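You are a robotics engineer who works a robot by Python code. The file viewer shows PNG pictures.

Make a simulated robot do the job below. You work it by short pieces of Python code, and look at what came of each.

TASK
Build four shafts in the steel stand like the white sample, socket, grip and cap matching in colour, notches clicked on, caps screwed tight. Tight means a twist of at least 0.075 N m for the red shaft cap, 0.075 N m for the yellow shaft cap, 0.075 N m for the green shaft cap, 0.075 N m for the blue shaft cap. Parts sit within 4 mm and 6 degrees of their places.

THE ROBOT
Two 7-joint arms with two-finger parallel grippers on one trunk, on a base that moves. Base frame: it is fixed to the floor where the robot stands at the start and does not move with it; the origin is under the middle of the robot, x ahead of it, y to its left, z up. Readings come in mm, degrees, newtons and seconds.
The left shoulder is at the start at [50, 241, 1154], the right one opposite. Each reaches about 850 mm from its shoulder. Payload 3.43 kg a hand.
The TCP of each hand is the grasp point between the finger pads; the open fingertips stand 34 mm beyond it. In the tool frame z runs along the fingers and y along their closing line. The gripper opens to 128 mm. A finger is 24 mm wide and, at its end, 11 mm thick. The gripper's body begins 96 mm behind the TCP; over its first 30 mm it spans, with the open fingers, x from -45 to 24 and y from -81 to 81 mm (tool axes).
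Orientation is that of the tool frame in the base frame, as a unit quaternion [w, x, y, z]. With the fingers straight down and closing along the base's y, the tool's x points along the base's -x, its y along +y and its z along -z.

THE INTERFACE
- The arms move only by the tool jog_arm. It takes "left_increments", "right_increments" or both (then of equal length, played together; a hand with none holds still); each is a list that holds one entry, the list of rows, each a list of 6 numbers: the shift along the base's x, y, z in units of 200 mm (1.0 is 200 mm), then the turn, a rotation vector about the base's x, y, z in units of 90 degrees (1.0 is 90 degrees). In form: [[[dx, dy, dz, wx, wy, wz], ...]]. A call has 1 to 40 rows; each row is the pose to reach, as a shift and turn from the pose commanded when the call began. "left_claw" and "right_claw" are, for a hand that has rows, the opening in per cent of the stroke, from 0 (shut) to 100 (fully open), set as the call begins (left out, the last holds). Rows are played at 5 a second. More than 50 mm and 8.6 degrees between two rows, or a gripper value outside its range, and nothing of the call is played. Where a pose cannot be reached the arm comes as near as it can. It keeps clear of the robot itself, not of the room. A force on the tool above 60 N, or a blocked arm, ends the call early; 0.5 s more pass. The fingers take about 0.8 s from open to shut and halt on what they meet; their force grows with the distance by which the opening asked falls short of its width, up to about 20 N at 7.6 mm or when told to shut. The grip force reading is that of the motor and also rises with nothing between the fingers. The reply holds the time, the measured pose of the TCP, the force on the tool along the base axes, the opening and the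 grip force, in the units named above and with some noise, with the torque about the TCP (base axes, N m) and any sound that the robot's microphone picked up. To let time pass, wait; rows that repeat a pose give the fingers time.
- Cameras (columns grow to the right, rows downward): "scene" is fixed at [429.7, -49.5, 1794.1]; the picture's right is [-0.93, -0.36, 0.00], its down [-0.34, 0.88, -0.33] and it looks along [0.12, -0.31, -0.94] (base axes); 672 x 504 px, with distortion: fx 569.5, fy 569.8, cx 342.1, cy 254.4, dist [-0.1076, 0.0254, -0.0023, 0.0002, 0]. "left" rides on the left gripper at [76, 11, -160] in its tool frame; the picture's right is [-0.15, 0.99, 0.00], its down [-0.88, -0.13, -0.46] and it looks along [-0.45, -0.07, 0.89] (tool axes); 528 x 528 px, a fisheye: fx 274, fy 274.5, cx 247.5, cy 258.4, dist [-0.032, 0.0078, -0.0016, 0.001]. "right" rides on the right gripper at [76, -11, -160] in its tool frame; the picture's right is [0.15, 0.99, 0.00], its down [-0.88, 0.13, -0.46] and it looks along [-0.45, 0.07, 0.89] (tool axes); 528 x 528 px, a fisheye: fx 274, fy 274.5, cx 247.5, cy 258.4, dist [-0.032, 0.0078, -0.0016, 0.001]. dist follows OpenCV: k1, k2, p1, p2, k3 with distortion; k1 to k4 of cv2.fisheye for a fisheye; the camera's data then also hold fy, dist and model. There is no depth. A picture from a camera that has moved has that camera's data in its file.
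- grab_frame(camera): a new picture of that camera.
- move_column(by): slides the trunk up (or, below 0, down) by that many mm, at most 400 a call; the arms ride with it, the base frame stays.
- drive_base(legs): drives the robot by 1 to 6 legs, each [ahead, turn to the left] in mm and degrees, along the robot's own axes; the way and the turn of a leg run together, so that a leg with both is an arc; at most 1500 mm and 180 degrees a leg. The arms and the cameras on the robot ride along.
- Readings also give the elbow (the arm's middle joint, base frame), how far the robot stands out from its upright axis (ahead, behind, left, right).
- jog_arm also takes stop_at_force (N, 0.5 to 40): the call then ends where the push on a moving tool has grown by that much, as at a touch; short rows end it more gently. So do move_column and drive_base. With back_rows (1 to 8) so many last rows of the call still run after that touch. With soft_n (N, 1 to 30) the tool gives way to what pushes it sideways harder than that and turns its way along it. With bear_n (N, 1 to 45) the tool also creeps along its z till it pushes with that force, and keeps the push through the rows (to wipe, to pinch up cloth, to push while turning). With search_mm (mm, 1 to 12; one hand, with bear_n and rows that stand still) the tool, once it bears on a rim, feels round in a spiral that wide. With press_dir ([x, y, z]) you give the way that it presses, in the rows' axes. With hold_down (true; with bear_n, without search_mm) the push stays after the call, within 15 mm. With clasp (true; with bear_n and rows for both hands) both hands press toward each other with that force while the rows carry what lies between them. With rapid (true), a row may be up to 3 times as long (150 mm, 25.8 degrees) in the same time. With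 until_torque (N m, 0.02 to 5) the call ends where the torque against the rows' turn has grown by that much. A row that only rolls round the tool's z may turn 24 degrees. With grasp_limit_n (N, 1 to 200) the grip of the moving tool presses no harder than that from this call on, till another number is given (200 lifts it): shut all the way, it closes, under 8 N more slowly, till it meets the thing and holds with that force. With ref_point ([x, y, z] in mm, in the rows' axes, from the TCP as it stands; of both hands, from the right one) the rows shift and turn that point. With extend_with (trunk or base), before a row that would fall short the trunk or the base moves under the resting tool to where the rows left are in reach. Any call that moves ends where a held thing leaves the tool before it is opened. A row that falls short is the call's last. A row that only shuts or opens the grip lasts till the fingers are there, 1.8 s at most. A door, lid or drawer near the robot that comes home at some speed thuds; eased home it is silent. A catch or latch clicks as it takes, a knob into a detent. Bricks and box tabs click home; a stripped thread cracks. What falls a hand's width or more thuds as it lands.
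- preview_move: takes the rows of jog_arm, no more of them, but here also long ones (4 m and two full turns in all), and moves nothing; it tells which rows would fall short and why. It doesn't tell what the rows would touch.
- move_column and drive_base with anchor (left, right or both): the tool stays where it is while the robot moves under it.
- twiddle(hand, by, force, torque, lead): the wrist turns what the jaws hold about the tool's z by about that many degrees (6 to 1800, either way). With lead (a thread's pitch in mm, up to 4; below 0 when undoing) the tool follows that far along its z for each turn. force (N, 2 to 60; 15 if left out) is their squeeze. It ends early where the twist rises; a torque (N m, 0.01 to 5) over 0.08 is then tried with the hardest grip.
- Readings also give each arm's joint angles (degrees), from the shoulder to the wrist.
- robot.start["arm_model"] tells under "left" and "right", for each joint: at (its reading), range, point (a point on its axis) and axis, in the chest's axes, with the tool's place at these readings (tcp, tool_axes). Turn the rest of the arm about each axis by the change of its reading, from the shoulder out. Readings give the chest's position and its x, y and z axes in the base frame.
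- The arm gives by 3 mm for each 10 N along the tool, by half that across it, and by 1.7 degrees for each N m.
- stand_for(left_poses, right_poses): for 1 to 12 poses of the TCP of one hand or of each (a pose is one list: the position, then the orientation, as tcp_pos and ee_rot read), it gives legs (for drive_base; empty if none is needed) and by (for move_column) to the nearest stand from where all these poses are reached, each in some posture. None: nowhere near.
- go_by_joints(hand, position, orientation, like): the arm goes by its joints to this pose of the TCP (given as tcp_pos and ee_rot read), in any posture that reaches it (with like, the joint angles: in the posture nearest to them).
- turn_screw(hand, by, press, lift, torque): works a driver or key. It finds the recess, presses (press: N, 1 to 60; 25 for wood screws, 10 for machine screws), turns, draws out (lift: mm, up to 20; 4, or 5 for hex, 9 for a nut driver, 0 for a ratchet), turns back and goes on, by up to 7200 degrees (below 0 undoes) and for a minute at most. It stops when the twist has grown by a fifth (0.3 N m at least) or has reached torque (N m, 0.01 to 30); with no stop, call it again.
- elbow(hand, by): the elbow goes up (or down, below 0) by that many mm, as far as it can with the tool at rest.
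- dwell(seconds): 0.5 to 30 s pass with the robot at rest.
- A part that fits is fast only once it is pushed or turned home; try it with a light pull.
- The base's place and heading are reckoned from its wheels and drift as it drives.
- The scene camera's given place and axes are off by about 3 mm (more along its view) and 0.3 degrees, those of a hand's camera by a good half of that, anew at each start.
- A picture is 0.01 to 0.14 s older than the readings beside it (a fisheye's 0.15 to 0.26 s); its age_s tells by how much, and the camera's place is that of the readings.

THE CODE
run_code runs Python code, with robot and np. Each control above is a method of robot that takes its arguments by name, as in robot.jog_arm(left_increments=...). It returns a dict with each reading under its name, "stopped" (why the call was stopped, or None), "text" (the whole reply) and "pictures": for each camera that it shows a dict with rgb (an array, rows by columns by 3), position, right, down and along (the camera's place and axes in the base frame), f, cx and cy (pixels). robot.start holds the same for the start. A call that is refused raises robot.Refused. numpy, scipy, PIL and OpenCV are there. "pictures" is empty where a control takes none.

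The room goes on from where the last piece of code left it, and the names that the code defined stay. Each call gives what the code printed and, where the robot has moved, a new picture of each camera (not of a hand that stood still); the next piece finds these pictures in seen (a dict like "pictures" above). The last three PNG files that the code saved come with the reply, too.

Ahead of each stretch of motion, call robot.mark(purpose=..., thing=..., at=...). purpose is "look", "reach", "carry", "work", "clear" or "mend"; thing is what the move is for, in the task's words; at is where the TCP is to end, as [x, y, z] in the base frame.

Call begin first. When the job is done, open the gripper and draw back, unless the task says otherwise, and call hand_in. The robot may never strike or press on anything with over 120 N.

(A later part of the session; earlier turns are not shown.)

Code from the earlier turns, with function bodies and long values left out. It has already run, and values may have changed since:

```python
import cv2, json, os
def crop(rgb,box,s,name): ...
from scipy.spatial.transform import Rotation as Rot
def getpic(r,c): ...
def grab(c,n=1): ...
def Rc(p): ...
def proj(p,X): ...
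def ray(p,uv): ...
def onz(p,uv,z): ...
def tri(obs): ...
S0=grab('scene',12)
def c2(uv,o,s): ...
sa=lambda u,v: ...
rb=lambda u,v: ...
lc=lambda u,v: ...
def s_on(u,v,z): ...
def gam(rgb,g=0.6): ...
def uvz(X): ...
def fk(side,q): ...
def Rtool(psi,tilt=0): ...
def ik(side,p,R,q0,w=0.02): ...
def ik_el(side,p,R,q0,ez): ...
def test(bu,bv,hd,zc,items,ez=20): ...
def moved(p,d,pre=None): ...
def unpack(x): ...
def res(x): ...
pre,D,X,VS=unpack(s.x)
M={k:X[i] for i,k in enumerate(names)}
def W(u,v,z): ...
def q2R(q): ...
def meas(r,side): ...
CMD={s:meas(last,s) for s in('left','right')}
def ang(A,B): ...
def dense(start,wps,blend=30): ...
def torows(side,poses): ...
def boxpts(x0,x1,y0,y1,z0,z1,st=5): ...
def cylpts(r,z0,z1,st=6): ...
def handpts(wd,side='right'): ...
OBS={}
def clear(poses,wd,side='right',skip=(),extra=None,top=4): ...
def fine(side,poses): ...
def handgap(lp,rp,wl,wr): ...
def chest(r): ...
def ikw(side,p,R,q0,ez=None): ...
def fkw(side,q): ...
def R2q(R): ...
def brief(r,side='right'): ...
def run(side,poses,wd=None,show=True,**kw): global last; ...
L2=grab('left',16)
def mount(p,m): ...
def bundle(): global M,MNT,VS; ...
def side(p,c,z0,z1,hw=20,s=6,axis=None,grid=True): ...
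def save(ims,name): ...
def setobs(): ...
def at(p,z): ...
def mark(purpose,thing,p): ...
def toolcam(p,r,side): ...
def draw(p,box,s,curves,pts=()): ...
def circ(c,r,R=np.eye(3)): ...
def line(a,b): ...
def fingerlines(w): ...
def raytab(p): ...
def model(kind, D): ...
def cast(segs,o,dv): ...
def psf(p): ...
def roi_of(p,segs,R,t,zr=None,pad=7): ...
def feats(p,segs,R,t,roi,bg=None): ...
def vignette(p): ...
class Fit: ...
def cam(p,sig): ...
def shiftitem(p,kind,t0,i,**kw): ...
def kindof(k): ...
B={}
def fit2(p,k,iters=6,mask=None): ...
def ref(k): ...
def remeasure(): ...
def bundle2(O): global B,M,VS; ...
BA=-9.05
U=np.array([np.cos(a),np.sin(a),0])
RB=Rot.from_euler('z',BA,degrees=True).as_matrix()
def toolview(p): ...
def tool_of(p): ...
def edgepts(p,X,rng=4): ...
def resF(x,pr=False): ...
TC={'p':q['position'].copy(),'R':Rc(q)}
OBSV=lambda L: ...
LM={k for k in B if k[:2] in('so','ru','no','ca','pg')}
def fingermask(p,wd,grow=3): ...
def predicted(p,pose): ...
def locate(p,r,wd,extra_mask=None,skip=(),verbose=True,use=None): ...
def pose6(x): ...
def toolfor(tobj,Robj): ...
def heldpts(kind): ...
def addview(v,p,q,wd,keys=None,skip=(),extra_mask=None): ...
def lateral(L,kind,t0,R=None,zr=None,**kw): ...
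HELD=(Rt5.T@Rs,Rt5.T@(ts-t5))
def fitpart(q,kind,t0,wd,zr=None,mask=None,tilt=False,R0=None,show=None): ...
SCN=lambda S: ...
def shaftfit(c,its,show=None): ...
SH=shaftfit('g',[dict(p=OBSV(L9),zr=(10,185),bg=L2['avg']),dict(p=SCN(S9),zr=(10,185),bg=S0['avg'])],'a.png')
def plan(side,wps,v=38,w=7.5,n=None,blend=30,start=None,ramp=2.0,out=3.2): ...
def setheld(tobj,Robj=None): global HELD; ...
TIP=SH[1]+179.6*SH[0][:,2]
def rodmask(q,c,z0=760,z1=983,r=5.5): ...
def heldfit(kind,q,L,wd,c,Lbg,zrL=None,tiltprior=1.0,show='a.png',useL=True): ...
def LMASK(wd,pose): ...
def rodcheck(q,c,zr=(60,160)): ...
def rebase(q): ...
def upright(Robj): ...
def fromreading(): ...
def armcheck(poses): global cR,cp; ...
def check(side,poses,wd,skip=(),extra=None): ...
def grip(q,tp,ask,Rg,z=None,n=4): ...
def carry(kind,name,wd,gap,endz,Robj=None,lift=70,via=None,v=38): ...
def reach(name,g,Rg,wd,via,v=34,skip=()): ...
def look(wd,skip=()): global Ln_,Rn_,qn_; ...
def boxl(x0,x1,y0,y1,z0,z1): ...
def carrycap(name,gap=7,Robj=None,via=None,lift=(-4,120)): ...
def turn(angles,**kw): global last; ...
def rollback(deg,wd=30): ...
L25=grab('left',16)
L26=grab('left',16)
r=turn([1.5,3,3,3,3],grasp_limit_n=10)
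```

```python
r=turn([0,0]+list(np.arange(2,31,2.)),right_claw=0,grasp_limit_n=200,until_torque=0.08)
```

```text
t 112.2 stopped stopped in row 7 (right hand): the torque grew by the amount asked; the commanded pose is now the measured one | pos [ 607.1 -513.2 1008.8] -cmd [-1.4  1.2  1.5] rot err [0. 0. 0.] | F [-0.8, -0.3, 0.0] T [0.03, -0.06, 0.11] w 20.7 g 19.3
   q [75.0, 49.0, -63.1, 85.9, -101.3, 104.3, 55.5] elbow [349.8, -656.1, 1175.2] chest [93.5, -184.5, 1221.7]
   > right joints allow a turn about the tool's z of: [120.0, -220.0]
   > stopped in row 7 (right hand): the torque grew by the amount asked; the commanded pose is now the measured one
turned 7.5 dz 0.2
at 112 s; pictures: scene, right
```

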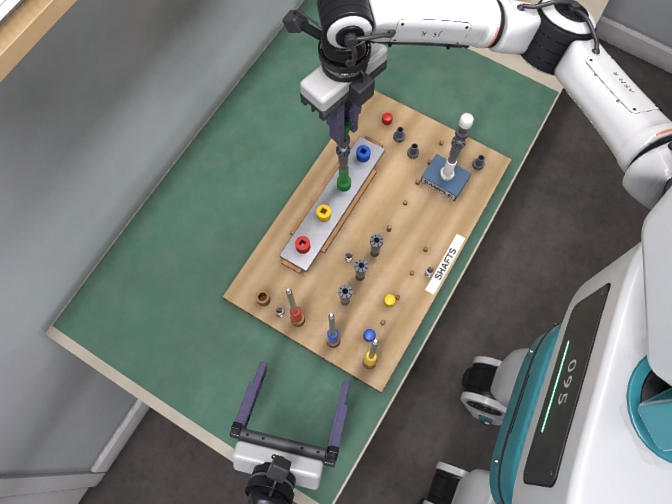

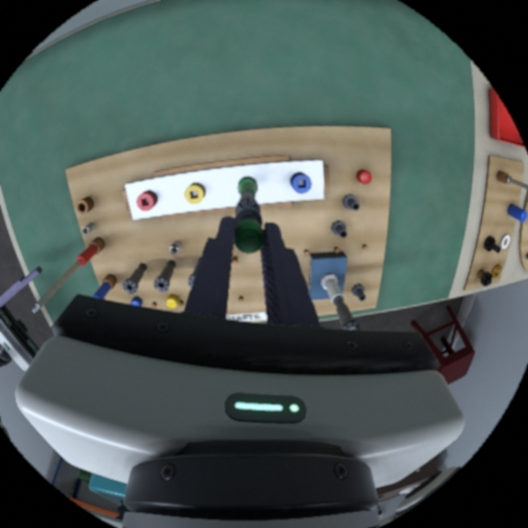

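```python
r=robot.dwell(seconds=0.5); last=r; brief(r)
```

```text
t 112.8 stopped None | pos [ 607.2 -513.3 1008.8] -cmd [-1.3  1.1  1.5] rot err [0. 0. 0.] | F [0.0, 0.2, 0.0] T [-0.01, -0.01, 0.08] w 20.7 g 19.2
   q [75.0, 49.0, -63.2, 85.9, -101.3, 104.3, 55.5] elbow [349.8, -656.1, 1175.2] chest [93.5, -184.5, 1221.7]
at 113 s; pictures: scene
```

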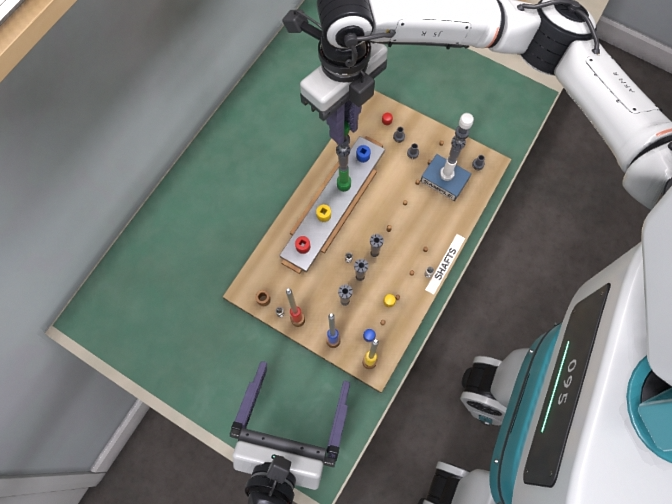

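```python
r=turn([2,4,4])
```

```text
t 114.0 stopped None | pos [ 606.9 -513.1 1008.9] -cmd [-1.4  1.2  1.5] rot err [0. 0. 0.] | F [-0.5, 0.6, 0.7] T [0.02, 0.0, 0.11] w 20.7 g 20.2
   q [74.9, 49.0, -62.9, 86.0, -101.4, 104.5, 59.3] elbow [349.5, -654.3, 1171.7] chest [93.7, -184.7, 1221.6]
   > right joints allow a turn about the tool's z of: [110.0, -230.0]
turned 3.8 dz 0.1
at 114 s; pictures: scene, right
```

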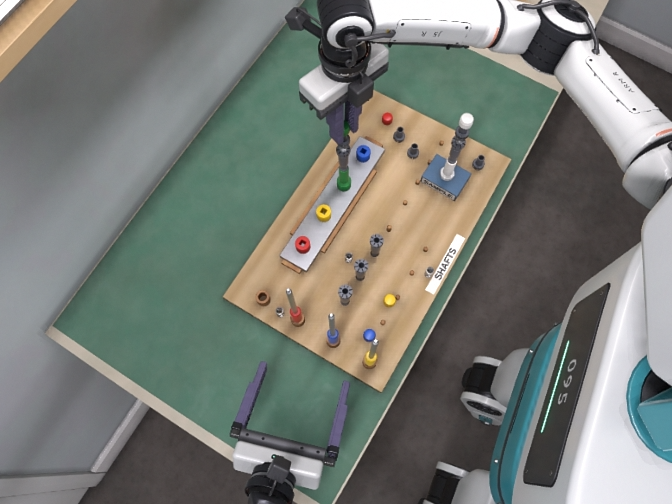

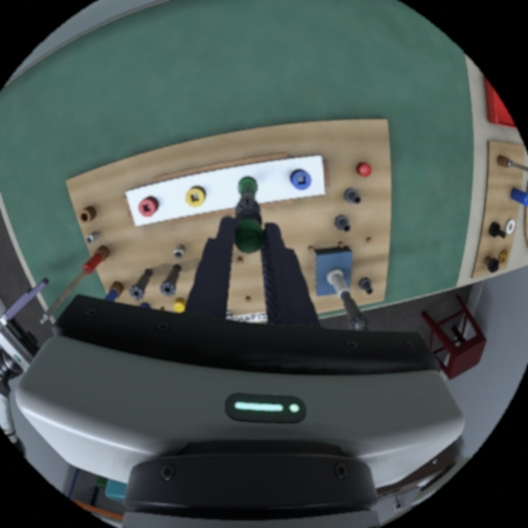

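```python
q,L27=look(21,skip=('so_y','so_r','noC','noD') and ())
t,R=tool_of(q); d1=t-np.array(last['right_tcp_pos']); d0=np.array([1.55,-1.25,-1.6]); Ra=Rtool(BA)
# true-read = OFF + R@delta
A=np.block([[np.eye(2),Ra[:2,:2]],[np.eye(2),R[:2,:2]]]); print(np.linalg.solve(A,np.r_[d0[:2],d1[:2]]))
```

```text
located 9 rms 0.22 true [ 609.79 -514.67 1007.6 ] true-read [ 2.89 -1.57 -1.3 ] true-cmd [ 1.49 -0.37  0.2 ] rot-cmd [ 0.05 -0.27 -0.18]
[ 2.24 -1.3   0.69 -0.06]
at 114 s; pictures: none, as the robot has not moved
```

```python
TC['p'][0]+=0.9; OFF=np.array([2.3,-1.3,-1.5])
def built(c): OBS['sh_'+c]=[(B['so_'+c][:2],12.3,993.5)]
built('g')
def yaw_of(R): return np.degrees(np.arctan2(-R[1,0],-R[0,0]))
def toshaft(c,name):
    p0,R0_=fromreading(); y0=yaw_of(R0_); tot=(BA-y0)%360
    if tot>345: tot-=360
    g=at(B['gr_'+c],912); a=at(p0,1052); b=at(g,1045); L=np.linalg.norm(b-a)+60+133
    via=[(a,Rtool(y0+tot*.14),25),(a+(b-a)*.5,Rtool(y0+tot*.5),25),(b,Rtool(y0+tot*.86),25),(at(g,975),Rtool(BA),10)]
    return reach(name,g,Rtool(BA),36,via,v=36)
_plan=plan
plan=lambda side,wps,v=38,w=8.2,**k:_plan(side,wps,v=v,w=w,**k)
r=toshaft('r','red shaft')
q,L28=look(36); t,R=tool_of(q)
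def rodintool(q,c):
    t0=B['gr_'+c]; pose=lambda x:(Rot.from_rotvec(np.radians([x[2],x[3],0])).as_matrix()@RB,t0+[x[0],x[1],0])
    f=Fit([dict(p=q,kind='shh',pose=pose,zr=(-30,70),mask=fingermask(q,36,1)),dict(p=q,kind='sh',pose=pose,zr=(120,185),mask=fingermask(q,36,1))],[0]*4,[.2,.2,.1,.1],prior=[2,2,.5,.5]); f.solve(8)
    R_,t_=pose(f.x); X=t_+110*R_[:,2]; t,R=tool_of(q); print(f.x,np.array(f.rms),'rod in tool',R.T@(X-t)); return X
X=rodintool(q,'r')
save([side(OBSV(L28),B['so_g'],770,1000,22,5),side(OBSV(L28),M['sample'],770,1000,22,5)],'a.png')
```

```text
31 rows [(('sh_g', 'finger'), (5.6, 0)), (('sh_r', 'finger'), (13.3, 76)), (('sh_r', 'body'), (37.0, 92)), (('sh_b', 'finger'), (57.0, 75))]
every row is in reach
arm (121, 'sh_r', 30) joint margin 6 end q [  75.   15.  -81.   81. -105.   92. -107.] elbow [ 434. -493. 1144.]
t 121.8 stopped None | pos [ 585.3 -233.4  913.6] -cmd [-1.78  1.14  1.6 ] rot err [-0.34  0.03 -0.35] | F [0.0, 0.0, 1.4] T [0.02, 0.06, -0.02] w 36.3 g 0.0
   q [78.3, 15.3, -86.7, 80.6, -101.2, 88.6, -106.2] elbow [439.6, -491.7, 1161.9] chest [93.1, -184.8, 1221.6]
   > right joints allow a turn about the tool's z of: [290.0, -60.0]
located 11 rms 0.13 true [ 587.47 -234.87  911.67] true-read [ 2.17 -1.47 -1.93] true-cmd [ 0.38 -0.33 -0.33] rot-cmd [-0.41  0.1  -0.46]
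[ 0.15 -0.27 -0.05 -0.05] [3.8 3.6] rod in tool [ 0.34  0.18 10.63]
at 122 s; pictures: scene, right, a.png
```

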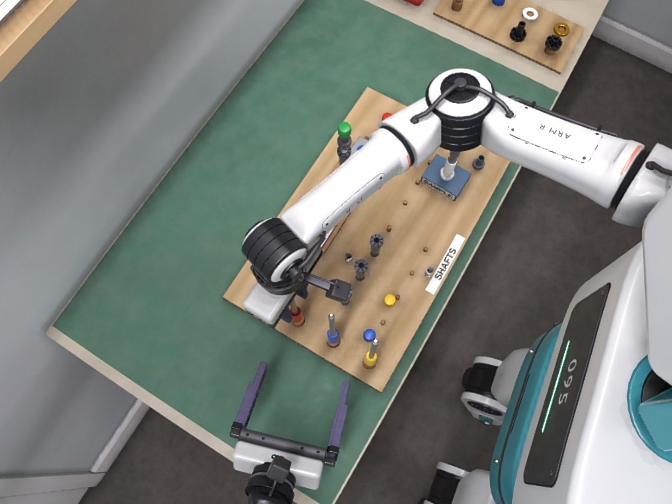

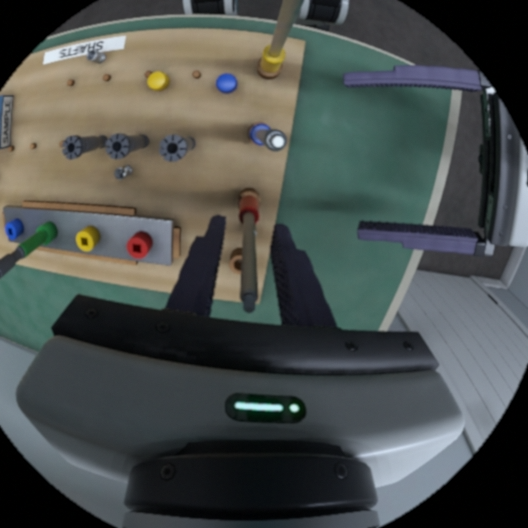

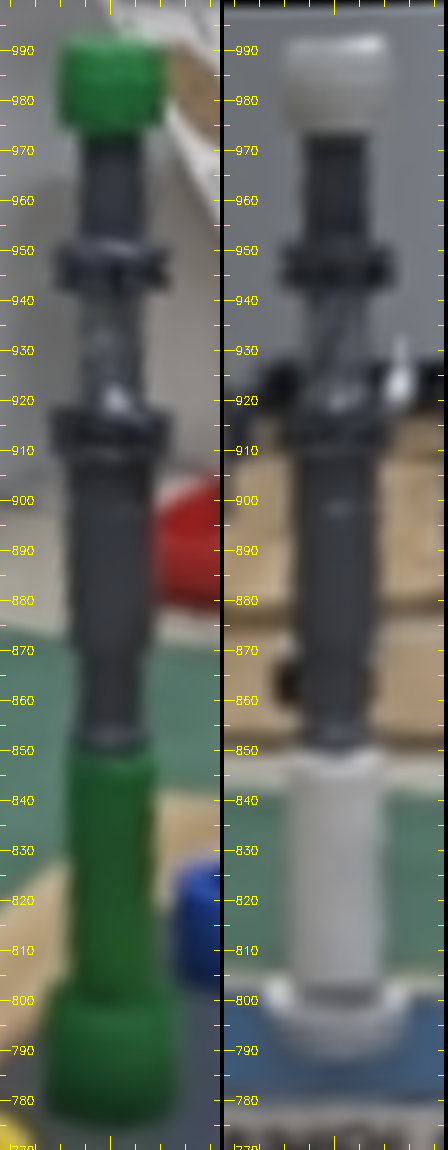

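```python
def liftshaft(c,name,X,q):
    global HELD,Lbefore
    Lbefore=Ln_
    g=grip(q,X,0,Rtool(BA),n=3); setheld(at(X,B['gr_'+c][2]))
    OBS['ho_'+c]=[OBS.pop('sh_'+c)[2]]
    mark('carry',name,at(B['so_'+c],924))
    r=run('right',plan('right',[(g+[0,0,60],Rtool(BA))],v=26))
    q,L=look(9); t,R=tool_of(q); x0=np.r_[t+R@HELD[1],0,0,0]
    its=[dict(p=OBSV(L),kind='shq',pose=pose6,zr=(-30,60),bg=Lbefore['avg'] if False else None),dict(p=q,kind='shq',pose=pose6,zr=(10,70),mask=fingermask(q,8.8,1)),dict(p=q,kind='shq',pose=pose6,zr=(150,185),mask=fingermask(q,11,0),band=2)]
    f=Fit(its,x0,[.25,.25,.3,.2,.2,2.5],prior=[2,2,2,.4,.4,30]); print(f.solve(10),f.sd,np.array(f.rms),'expected',x0[:3])
    Rs,ts=pose6(f.x); d=uvz(VS['L2']['position']-ts); print('view azimuth',np.degrees(np.arctan2(-d[0],d[1])),'tool yaw',yaw_of(R)-BA)
    save([side(OBSV(L),ts,815,875,15,16)]+f.pics(6)[:1],'a.png')
    return q,L,f
q,L29,f=liftshaft('r','red shaft',X,q)
```

```text
t 122.4 stopped None | pos [ 585.  -231.5  911.6] -cmd [-2.14  3.21 -0.5 ] rot err [0.13 0.22 0.22] | F [0.1, 0.2, 0.9] T [0.02, 0.01, -0.01] w 9.0 g 20.3
   q [78.1, 15.5, -86.6, 80.6, -101.1, 88.3, -106.9] elbow [438.2, -494.7, 1160.3] chest [93.1, -184.7, 1221.6]
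   > right joints allow a turn about the tool's z of: [290.0, -60.0]
t 123.7 stopped None | pos [ 584.3 -233.5  972.6] -cmd [-2.84  1.21  0.5 ] rot err [0.25 0.21 0.22] | F [0.9, 0.8, -0.2] T [-0.03, 0.01, 0.06] w 8.8 g 20.1
   q [83.5, 16.0, -83.3, 82.7, -96.6, 93.9, -105.7] elbow [443.7, -496.6, 1191.6] chest [93.1, -184.8, 1221.6]
   > right joints allow a turn about the tool's z of: [280.0, -60.0]
located 12 rms 0.12 true [ 586.15 -234.73  969.7 ] true-read [ 1.85 -1.23 -2.9 ] true-cmd [-0.99 -0.02 -2.4 ] rot-cmd [0.11 0.24 0.02]
[ 585.79 -234.38  848.19    0.06   -0.01    1.83] [0.07 0.07 0.11 0.03 0.04 1.88] [4.9 2.5 2.2] expected [ 585.65 -234.49  848.64]
view azimuth 30.655335553933536 tool yaw 0.02509569896313124
at 124 s; pictures: scene, right, a.png
```

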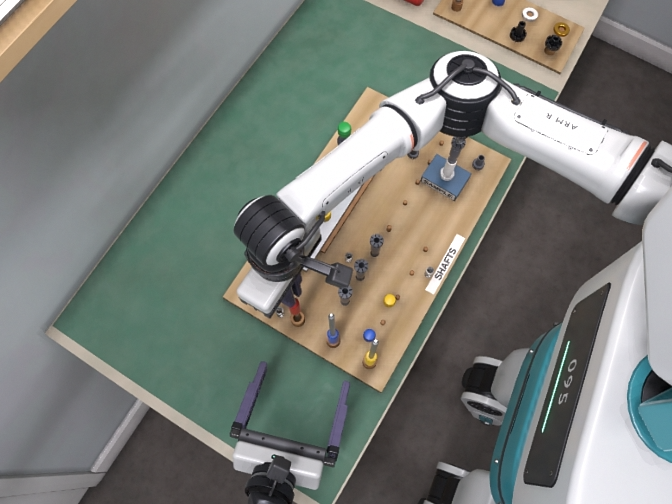

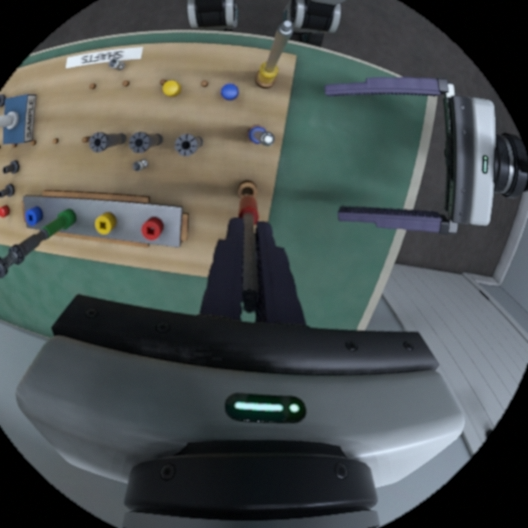

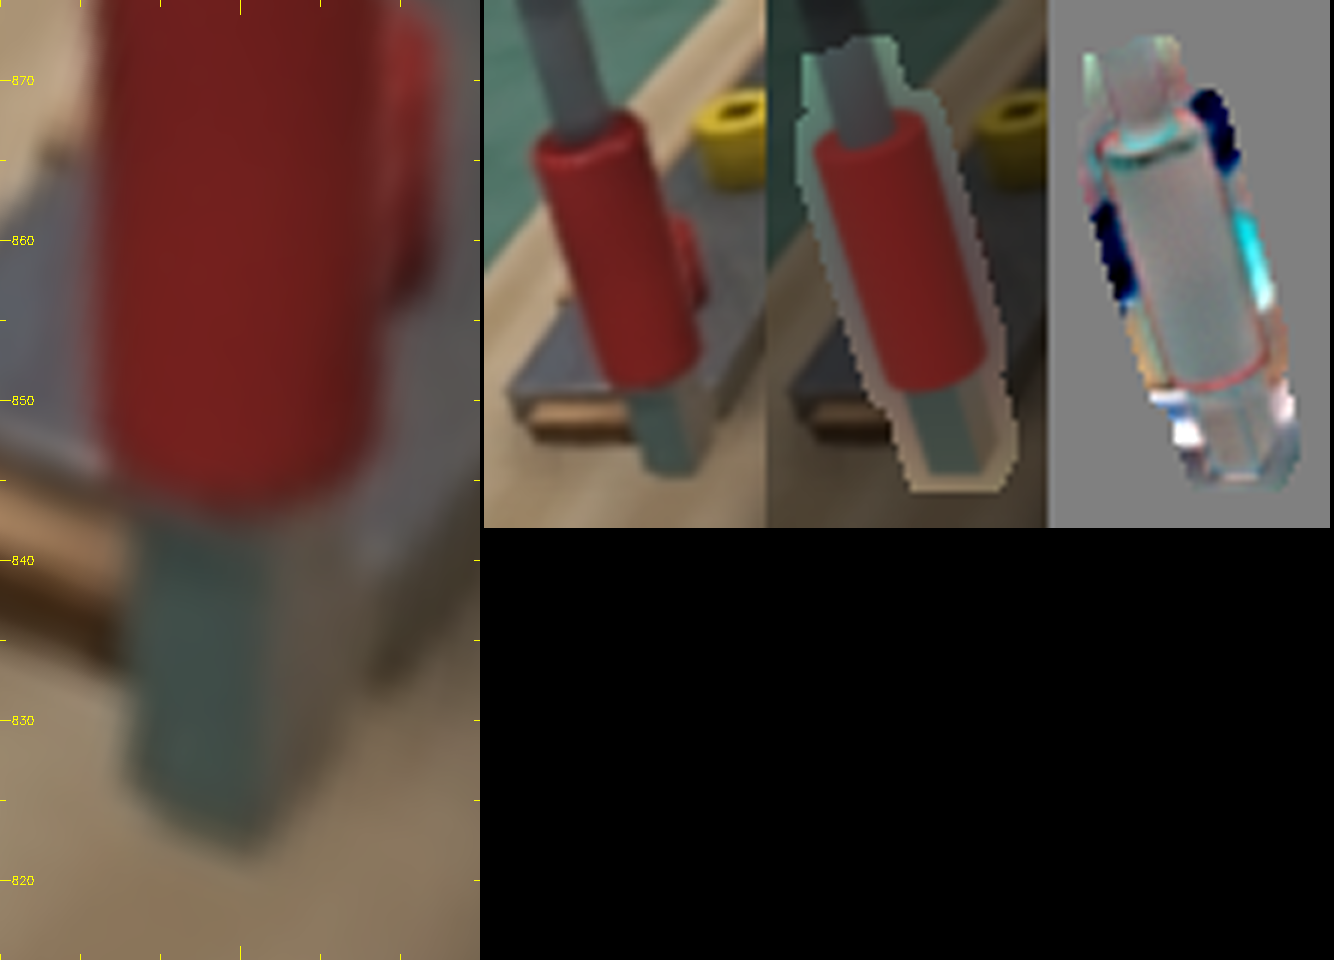

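```python
def tosocket(c,q,f):
    global HELD
    t,R=tool_of(q); Rs,ts=pose6(np.r_[f.x[:5],yaw_of(R)-BA]); HELD=(R.T@Rs,R.T@(ts-t))
    CMD['right']=(at(t,last['right_tcp_pos'][2]+OFF[2]),R)
    tg,Rg=toolfor(B['so_'+c]+[0,0,22+6],RB)
    ps=plan('right',[(tg+[0,0,22],Rg,18),(tg,Rg)],v=36)
    if not check('right',ps,9,extra=heldpts('shq')): raise SystemExit
    r=run('right',ps); LM.discard('so_'+c)
    q,L=look(9); t,R=tool_of(q); ts=t+R@HELD[1]; Rs=R@HELD[0]; print('foot-socket by hand camera',ts-22*Rs[:,2]-B['so_'+c],Rs[:2,2]*57.3)
    fa,e=lateral(L,'shq',ts,Rs,zr=(2,44),bg=Lbefore['avg']); print('side camera says shift',fa.x,e,np.array(fa.rms))
    save([side(OBSV(L),B['so_'+c],770,890,22,8)]+fa.pics(7),'a.png'); crop(q['rgb'],(210,150,290,260),9,'b.png')
    return q,L,ts,Rs,fa,e
q,L30,ts,Rs,fa,e=tosocket('r',q,f)
```

```text
8 rows [(('so_r', 'held'), (7.1, 23)), (('ho_r', 'held'), (38.6, 0)), (('spD', 'held'), (40.8, 2)), (('so_y', 'held'), (55.0, 23))]
every row is in reach
arm (136, 'sample', 7) joint margin 21 end q [  82.   31.  -83.   79.  -97.   91. -124.] elbow [ 412. -571. 1185.]
t 125.7 stopped None | pos [ 631.3 -365.1  953.3] -cmd [-0.81  1.02  2.66] rot err [ 0.09 -0.03  0.22] | F [0.2, -0.4, -0.4] T [0.02, 0.03, 0.0] w 8.8 g 19.8
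   q [81.9, 30.7, -83.3, 79.0, -97.1, 91.2, -123.9] elbow [413.7, -575.9, 1186.3] chest [93.2, -184.7, 1221.6]
   > right joints allow a turn about the tool's z of: [300.0, -40.0]
located 15 rms 0.11 true [ 633.57 -366.95  951.68] true-read [ 2.27 -1.85 -1.62] true-cmd [ 1.46 -0.83  1.04] rot-cmd [-0.05  0.01 -0.06]
foot-socket by hand camera [ 1.45 -0.94  7.04] [0.01 0.05]
side camera says shift [0.19 2.56] [-0.93 -0.36  0.  ] [4.1]
at 126 s; pictures: scene, right, a.png, b.png
```

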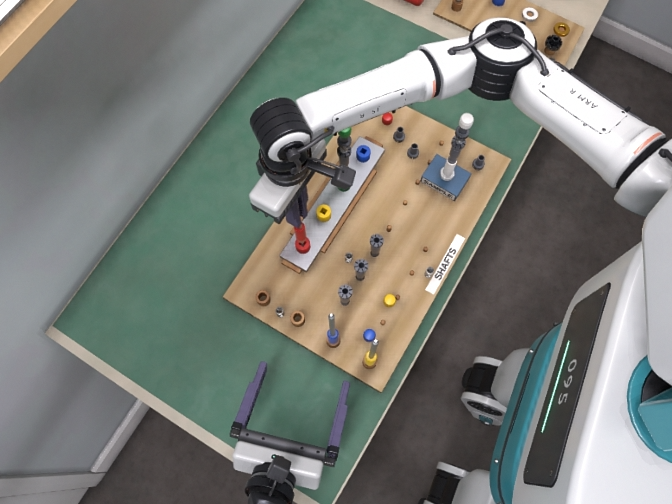

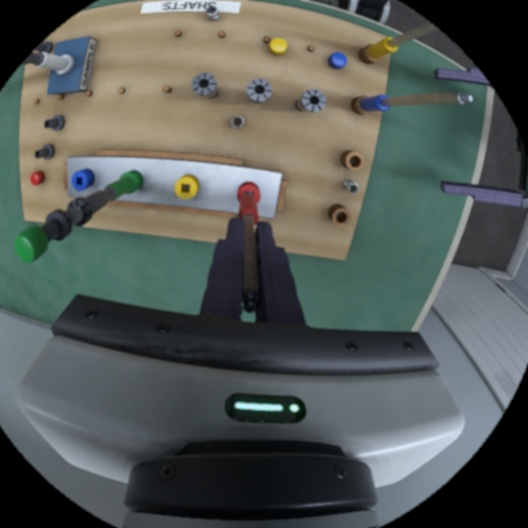

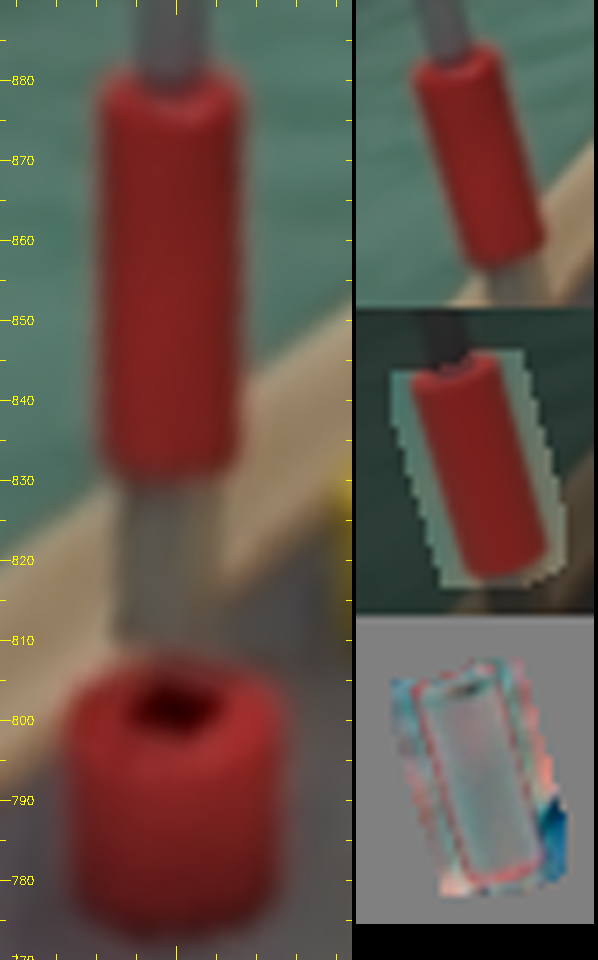

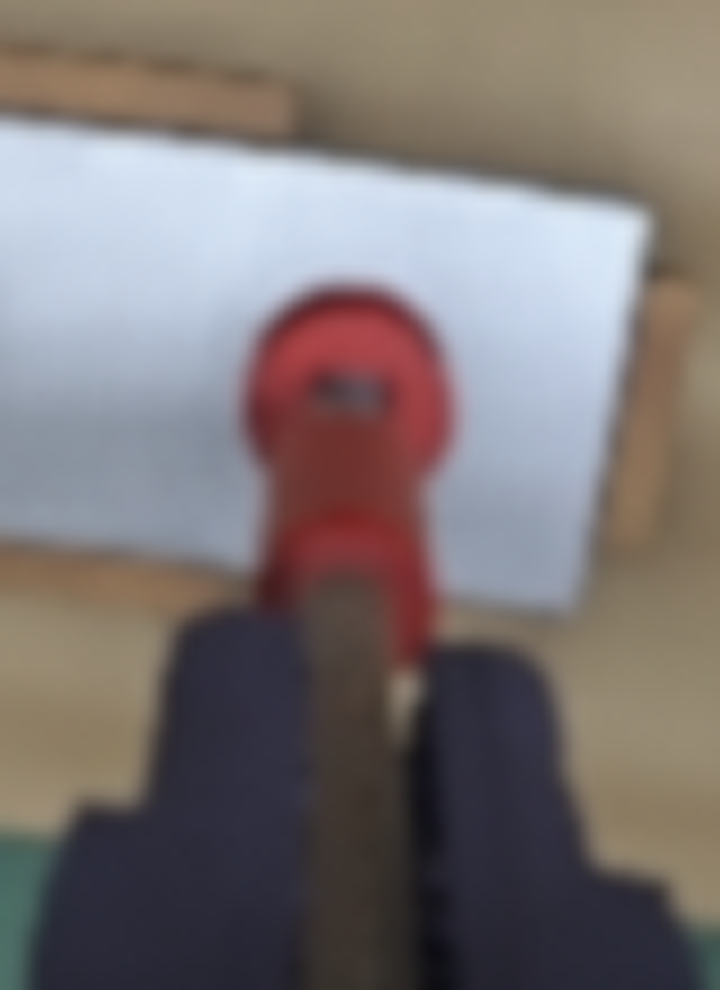

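```python
def insert(c,q,ts,Rs,shift):
    t,R=tool_of(q); CMD['right']=(t,R); setheld(ts+shift,Rs); CMD['right']=(at(t,last['right_tcp_pos'][2]+OFF[2]),R)
    zs=[z for z in(27,25.5,24,22,20,18,15,11,7,4,2,0,-2,-4)]
    rows=[toolfor(B['so_'+c]+[0,0,z],RB) for z in zs]
    r=run('right',rows,stop_at_force=4)
    q,L=look(9); t,R=tool_of(q); print('origin z',(t+R@HELD[1])[2],'(seated: 803.1)',t+R@HELD[1]-B['so_'+c])
    save([side(OBSV(L),B['so_'+c],770,890,22,8),side(OBSV(L),M['sample'],770,890,22,8)],'a.png'); return q,L
q,L31=insert('r',q,ts,Rs,fa.x[0]*e*.7)
```

```text
t 128.9 stopped stopped in row 14 (right hand): the force on the tool changed by as much as was asked; the commanded pose now lies on the row's line, as far along as the tool got | pos [ 630.2 -362.7  923.5] -cmd [-2.03  3.37  4.86] rot err [ 0.09 -0.03  0.22] | F [1.2, -0.6, -0.1] T [-0.05, -0.05, 0.0] w 8.8 g 19.9
   q [79.3, 30.4, -84.5, 78.6, -98.9, 88.3, -124.0] elbow [413.5, -571.6, 1171.4] chest [93.1, -184.8, 1221.6]
   > right joints allow a turn about the tool's z of: [300.0, -40.0]
   > stopped in row 14 (right hand): the force on the tool changed by as much as was asked; the commanded pose now lies on the row's line, as far along as the tool got
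located 14 rms 0.10 true [ 632.26 -365.4   922.9 ] true-read [ 2.06 -2.7  -0.6 ] true-cmd [ 2.06 -2.7  -0.6 ] rot-cmd [-0.23  0.02 -0.2 ]
origin z 801.3868092687483 (seated: 803.1) [0.05 0.36 0.26]
at 129 s; pictures: scene, right, a.png
```

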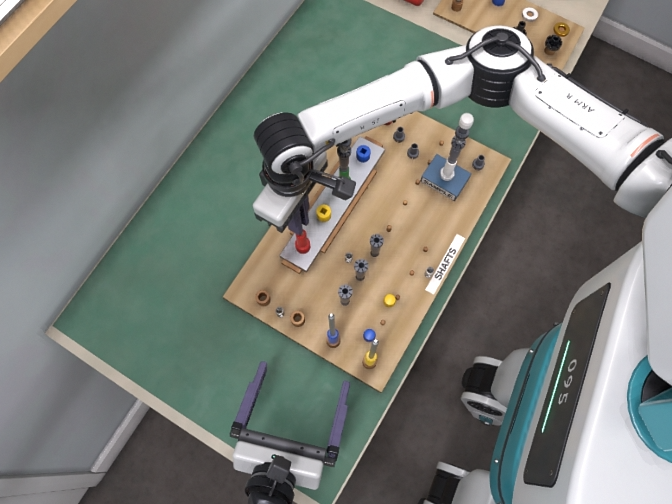

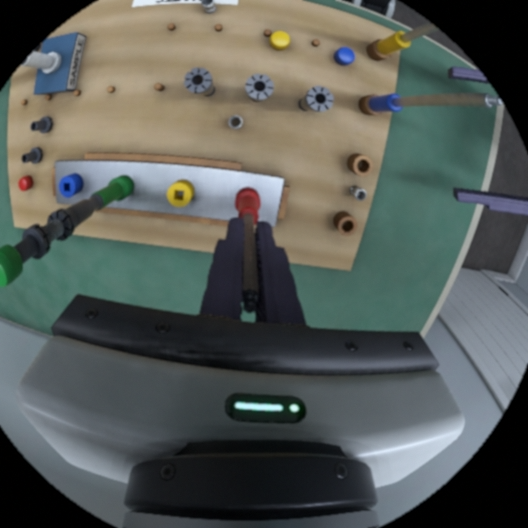

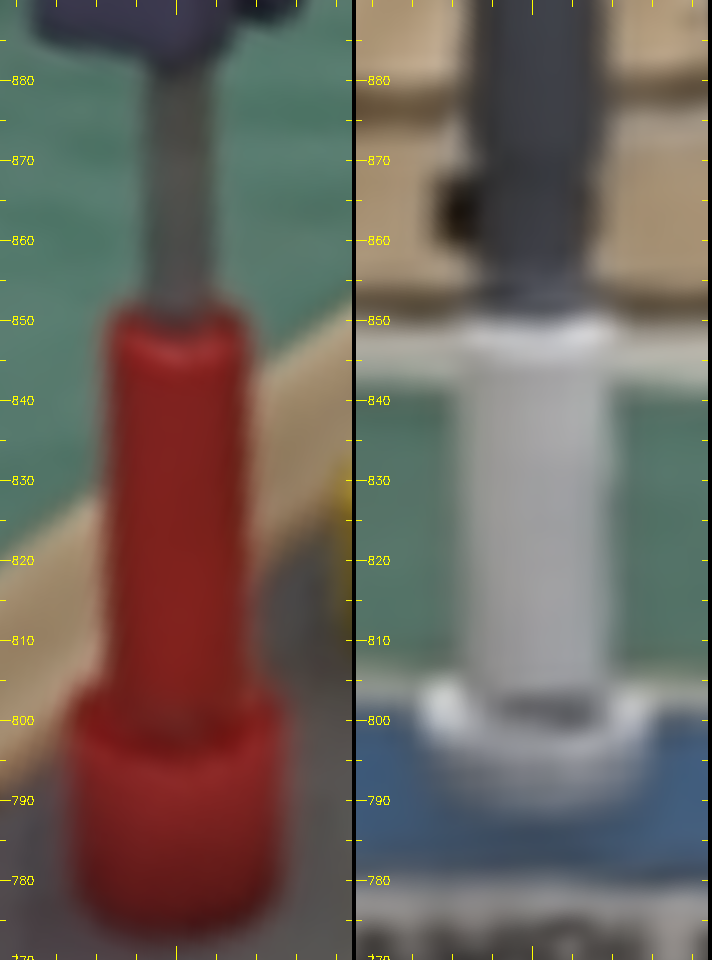

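```python
def stage(c,s):
    o=[(B['so_'+c][:2],4.6,983.5),(B['so_'+c][:2],9.2,850)]
    if s>=1: o.append((B['so_'+c][:2],12.3,918))
    if s>=2: o.append((B['so_'+c][:2],7,942))
    if s>=3: o=[(B['so_'+c][:2],3,983.5),(B['so_'+c][:2],6.6,973.5),(B['so_'+c][:2],12.3,951)]
    OBS['sh_'+c]=o
def torunner(c,k,name):
    global SH,TIP,Lsh
    stage(c,0); p0,_=fromreading(); g=at(B[k],850.5); Rg=Rtool(BA)
    reach(name,g,Rg,37,[(p0-55*U+[0,0,4],Rg,25),(at(g,905),Rg,25)],v=30)
    LM.discard(k); q,L=look(37); Lsh=L
    (Rp,tp),f=fitpart(q,'ru',B[k].copy(),37,tilt=True,show='b.png'); print(f.x,np.array(f.rms))
    t,R=tool_of(q); X=(tp+64*Rp[:,2]+B[k]+[0,0,64])/2; print('crown in tool',R.T@(X-t))
    S=grab('scene',8)
    SH=shaftfit(c,[dict(p=OBSV(L),zr=(10,185),bg=Lbefore['avg']),dict(p=SCN(S),zr=(10,185),bg=S0['avg'])],'a.png'); TIP=SH[1]+179.6*SH[0][:,2]
    return q,X
q,X=torunner('r','ru2','runner for the red shaft')
```

```text
10 rows [(('ru2', 'finger'), (5.7, 21)), (('ru3', 'finger'), (10.1, 28)), (('ru1', 'finger'), (10.7, 27)), (('sh_r', 'finger'), (11.8, 3))]
every row is in reach
arm (82, 'sample', 9) joint margin 26 end q [  70.   40.  -90.  106. -108.   82. -105.] elbow [ 371. -615. 1136.]
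t 131.7 stopped None | pos [ 509.  -354.6  852.6] -cmd [-3.09 -0.24  2.1 ] rot err [ 0.11 -0.01 -0.01] | F [-0.1, 0.0, -0.1] T [-0.02, -0.02, 0.02] w 36.7 g 0.0
   q [69.5, 40.8, -89.5, 106.2, -108.6, 82.1, -105.2] elbow [370.3, -618.0, 1136.1] chest [93.2, -184.7, 1221.6]
   > right joints allow a turn about the tool's z of: [300.0, -70.0]
located 10 rms 0.24 true [ 511.63 -356.45  852.05] true-read [ 2.63 -1.85 -0.55] true-cmd [-0.45 -2.09  1.55] rot-cmd [-0.12 -0.02  0.02]
[ 0.53 -0.6  -0.45 -0.75] [3.6]
crown in tool [ 0.04  2.11 20.5 ]
shaft r [ 0.8  -0.1  -0.13  2.13] [0.13 0.17 0.1  0.08] [7.1 4.5] tip-socket [  7.47   0.31 181.44]
at 132 s; pictures: scene, right, b.png, a.png
```

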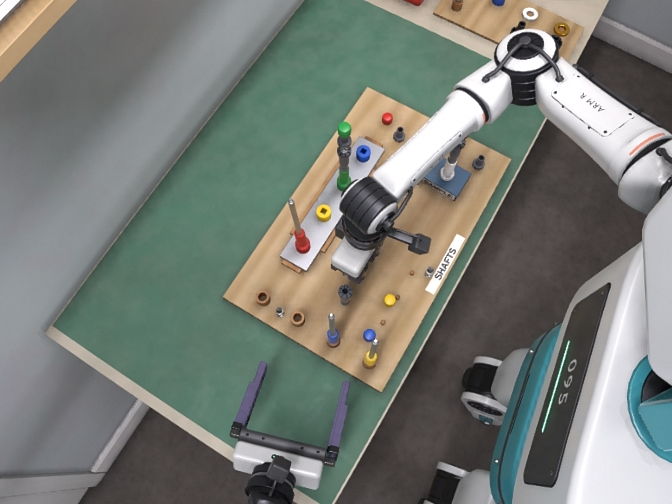

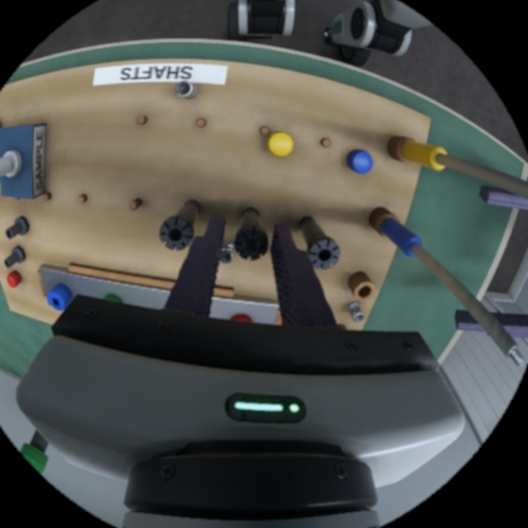

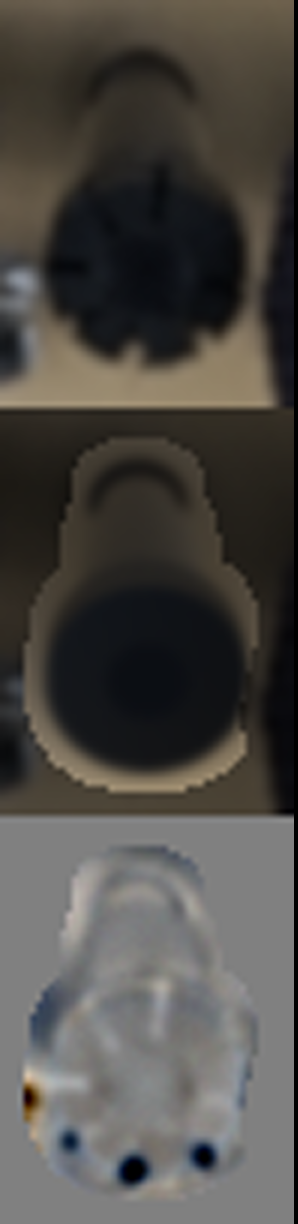

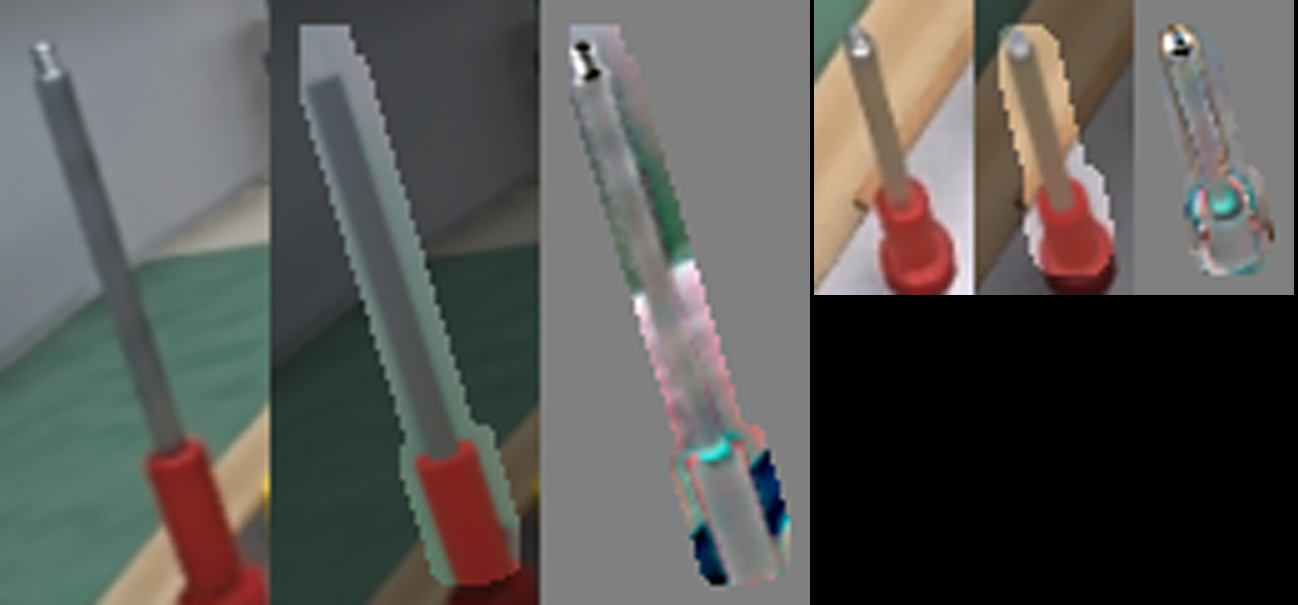

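```python
g=grip(q,X,0,Rtool(BA),n=3); setheld(at(X,767.6)); OBS.pop('ru2')
L32=grab('left',16); S=grab('scene',8)
SH=shaftfit('r',[dict(p=OBSV(L32),zr=(10,185),bg=L2['avg']),dict(p=SCN(S),zr=(10,185),bg=S0['avg'])]); TIP=SH[1]+179.6*SH[0][:,2]
OBS['sh_r'].append((TIP[:2],4.6,983.5))
r=carry('ru','runner for the red shaft',24,12,934)
q,L33=look(24)
save([side(OBSV(L33),B['so_r'],900,1040,22,8)],'b.png'); crop(q['rgb'],(210,150,290,280),8,'c.png')
SH=shaftfit('r',[dict(p=OBSV(L33),zr=(10,180),bg=L2['avg']),dict(p=q,zr=(10,150))]); TIP=SH[1]+179.6*SH[0][:,2]
def rodmask(q,c,z0=760,z1=983,r=5.5):
    m=np.zeros((528,528),np.uint8); pt=lambda z:SH[1]+(z-803.1)*SH[0][:,2]
    uv=proj(q,np.vstack([circ(pt(z0),r),circ(pt(z1),r)])); cv2.fillConvexPoly(m,cv2.convexHull(uv.astype(np.int32)),1); return m>0
Rr,tb=heldfit('ru',q,L33,23.6,'r',L32,zrL=(0,25))
```

```text
t 132.4 stopped None | pos [ 509.4 -353.1  853. ] -cmd [-2.53  1.3   1.9 ] rot err [ 0.11 -0.01 -0.35] | F [-0.4, 0.4, 0.1] T [-0.02, 0.02, 0.01] w 23.1 g 20.1
   q [69.5, 40.3, -89.4, 105.9, -108.6, 82.2, -104.6] elbow [371.5, -615.1, 1134.4] chest [93.1, -184.8, 1221.6]
   > right joints allow a turn about the tool's z of: [300.0, -70.0]
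shaft r [ 0.83 -0.11  0.02  2.34] [0.08 0.13 0.07 0.05] [3.7 4.3] tip-socket [  8.16  -0.16 181.42]
12 rows [(('sh_r', 'held'), (11.1, 35)), (('ru3', 'finger'), (17.1, 0)), (('ru1', 'finger'), (17.5, 0)), (('spB', 'held'), (24.0, 0))]
every row is in reach
arm (86, 'sample', 0) joint margin 9 end q [  94.   28.  -78.   74.  -91.  104. -125.] elbow [ 420. -559. 1244.]
t 135.1 stopped None | pos [ 637.7 -364.4 1078. ] -cmd [-2.17  1.68 -0.05] rot err [ 0.08 -0.47 -0.24] | F [-0.2, 0.0, 0.5] T [0.02, 0.0, 0.01] w 23.1 g 19.9
   q [95.3, 29.0, -81.5, 75.5, -88.4, 101.4, -124.4] elbow [418.9, -565.4, 1252.8] chest [93.8, -185.2, 1222.9]
   > right joints allow a turn about the tool's z of: [300.0, -40.0]
located 14 rms 0.12 true [ 639.37 -366.87 1079.09] true-read [ 1.67 -2.47  1.09] true-cmd [-0.51 -0.79  1.04] rot-cmd [-0.06 -0.33 -0.46]
shaft r [0.64 0.23 0.37 2.52] [0.1  0.16 0.11 0.06] [3.7 6.8] tip-socket [  8.54  -0.94 181.39]
ru [-0.31  0.1   0.34  0.49 -1.82] [0.09 0.09 0.12 0.17 0.13] [4.3 2.8] 
 bottom-tip [ 1.44  0.57 13.45] tilt [-2.15 -0.43]
at 135 s; pictures: scene, right, b.png, c.png, a.png
```

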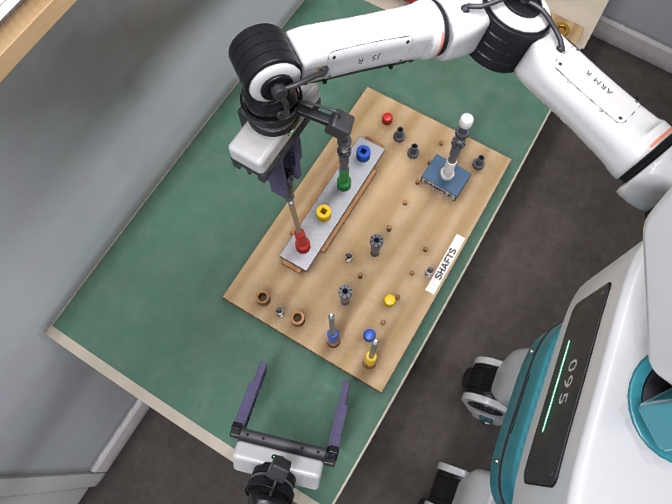

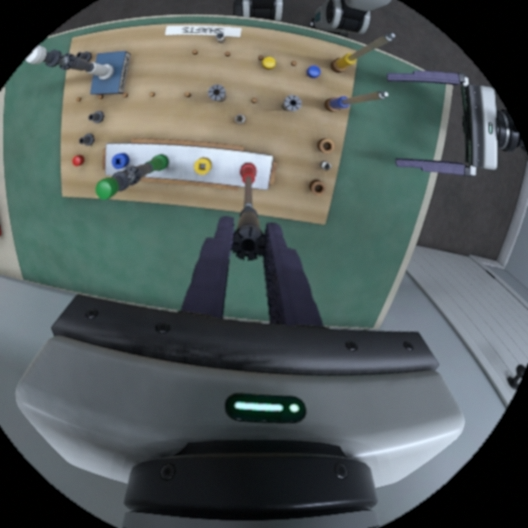

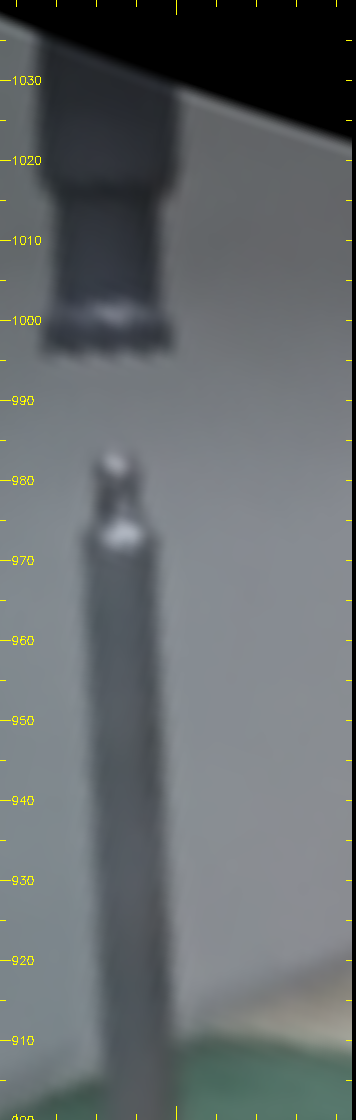

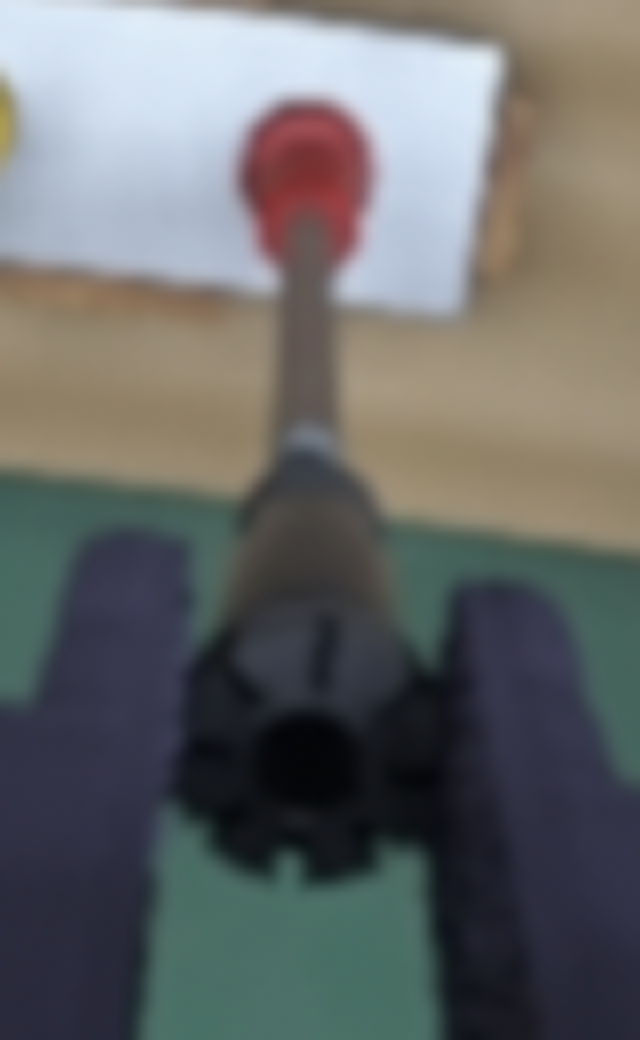

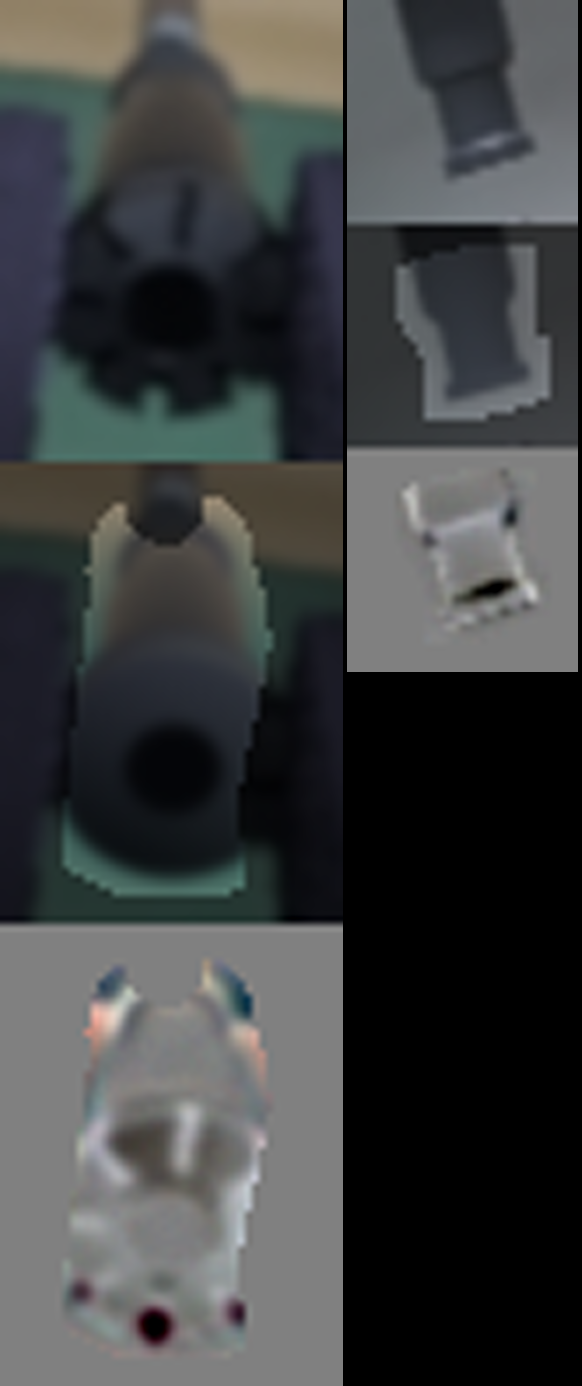

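```python
def slide(c,zs,Robj,force,z1=970.5,z2=953,aim=(0,0,0)):
    rows=[]
    for z in zs:
        s=np.clip((z1-z)/(z1-z2),0,1); xy=(TIP+aim)*(1-s)+B['so_'+c]*s
        rows.append(toolfor(at(xy,z),Robj))
    return run('right',rows,stop_at_force=force)
t,R=rebase(q); Rr=Rot.from_euler('y',-.8,degrees=True).as_matrix()@RB; setheld(tb+[-.1,-.2,0],Rr)
CMD['right']=(at(t,last['right_tcp_pos'][2]+OFF[2]),R)
ZRU=[990,986,982,978,974,970.5,966,961,956,950,935,920,905,890,875,862,856,852,849,847,845]
r=slide('r',ZRU,RB,4)
L34=grab('left',12); save([side(OBSV(L34),B['so_r'],790,1000,22,5),side(OBSV(L34),M['sample'],790,1000,22,5)],'a.png')
print('runner bottom z about',last['right_tcp_pos'][2]+OFF[2]-HELD[1][2])
```

```text
t 142.6 stopped stopped in row 21 (right hand): the force on the tool changed by as much as was asked; the commanded pose now lies on the row's line, as far along as the tool got | pos [ 628.7 -363.3  935.1] -cmd [-1.95  3.    6.97] rot err [ 0.45  0.07 -0.01] | F [-0.5, -1.1, 0.3] T [0.01, -0.01, -0.02] w 23.1 g 19.9
   q [81.7, 30.7, -86.6, 78.9, -96.2, 87.8, -123.3] elbow [414.6, -574.6, 1184.7] chest [93.8, -185.0, 1222.9]
   > right joints allow a turn about the tool's z of: [310.0, -40.0]
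   > stopped in row 21 (right hand): the force on the tool changed by as much as was asked; the commanded pose now lies on the row's line, as far along as the tool got
runner bottom z about 850.4788459888181
at 143 s; pictures: scene, right, a.png
```

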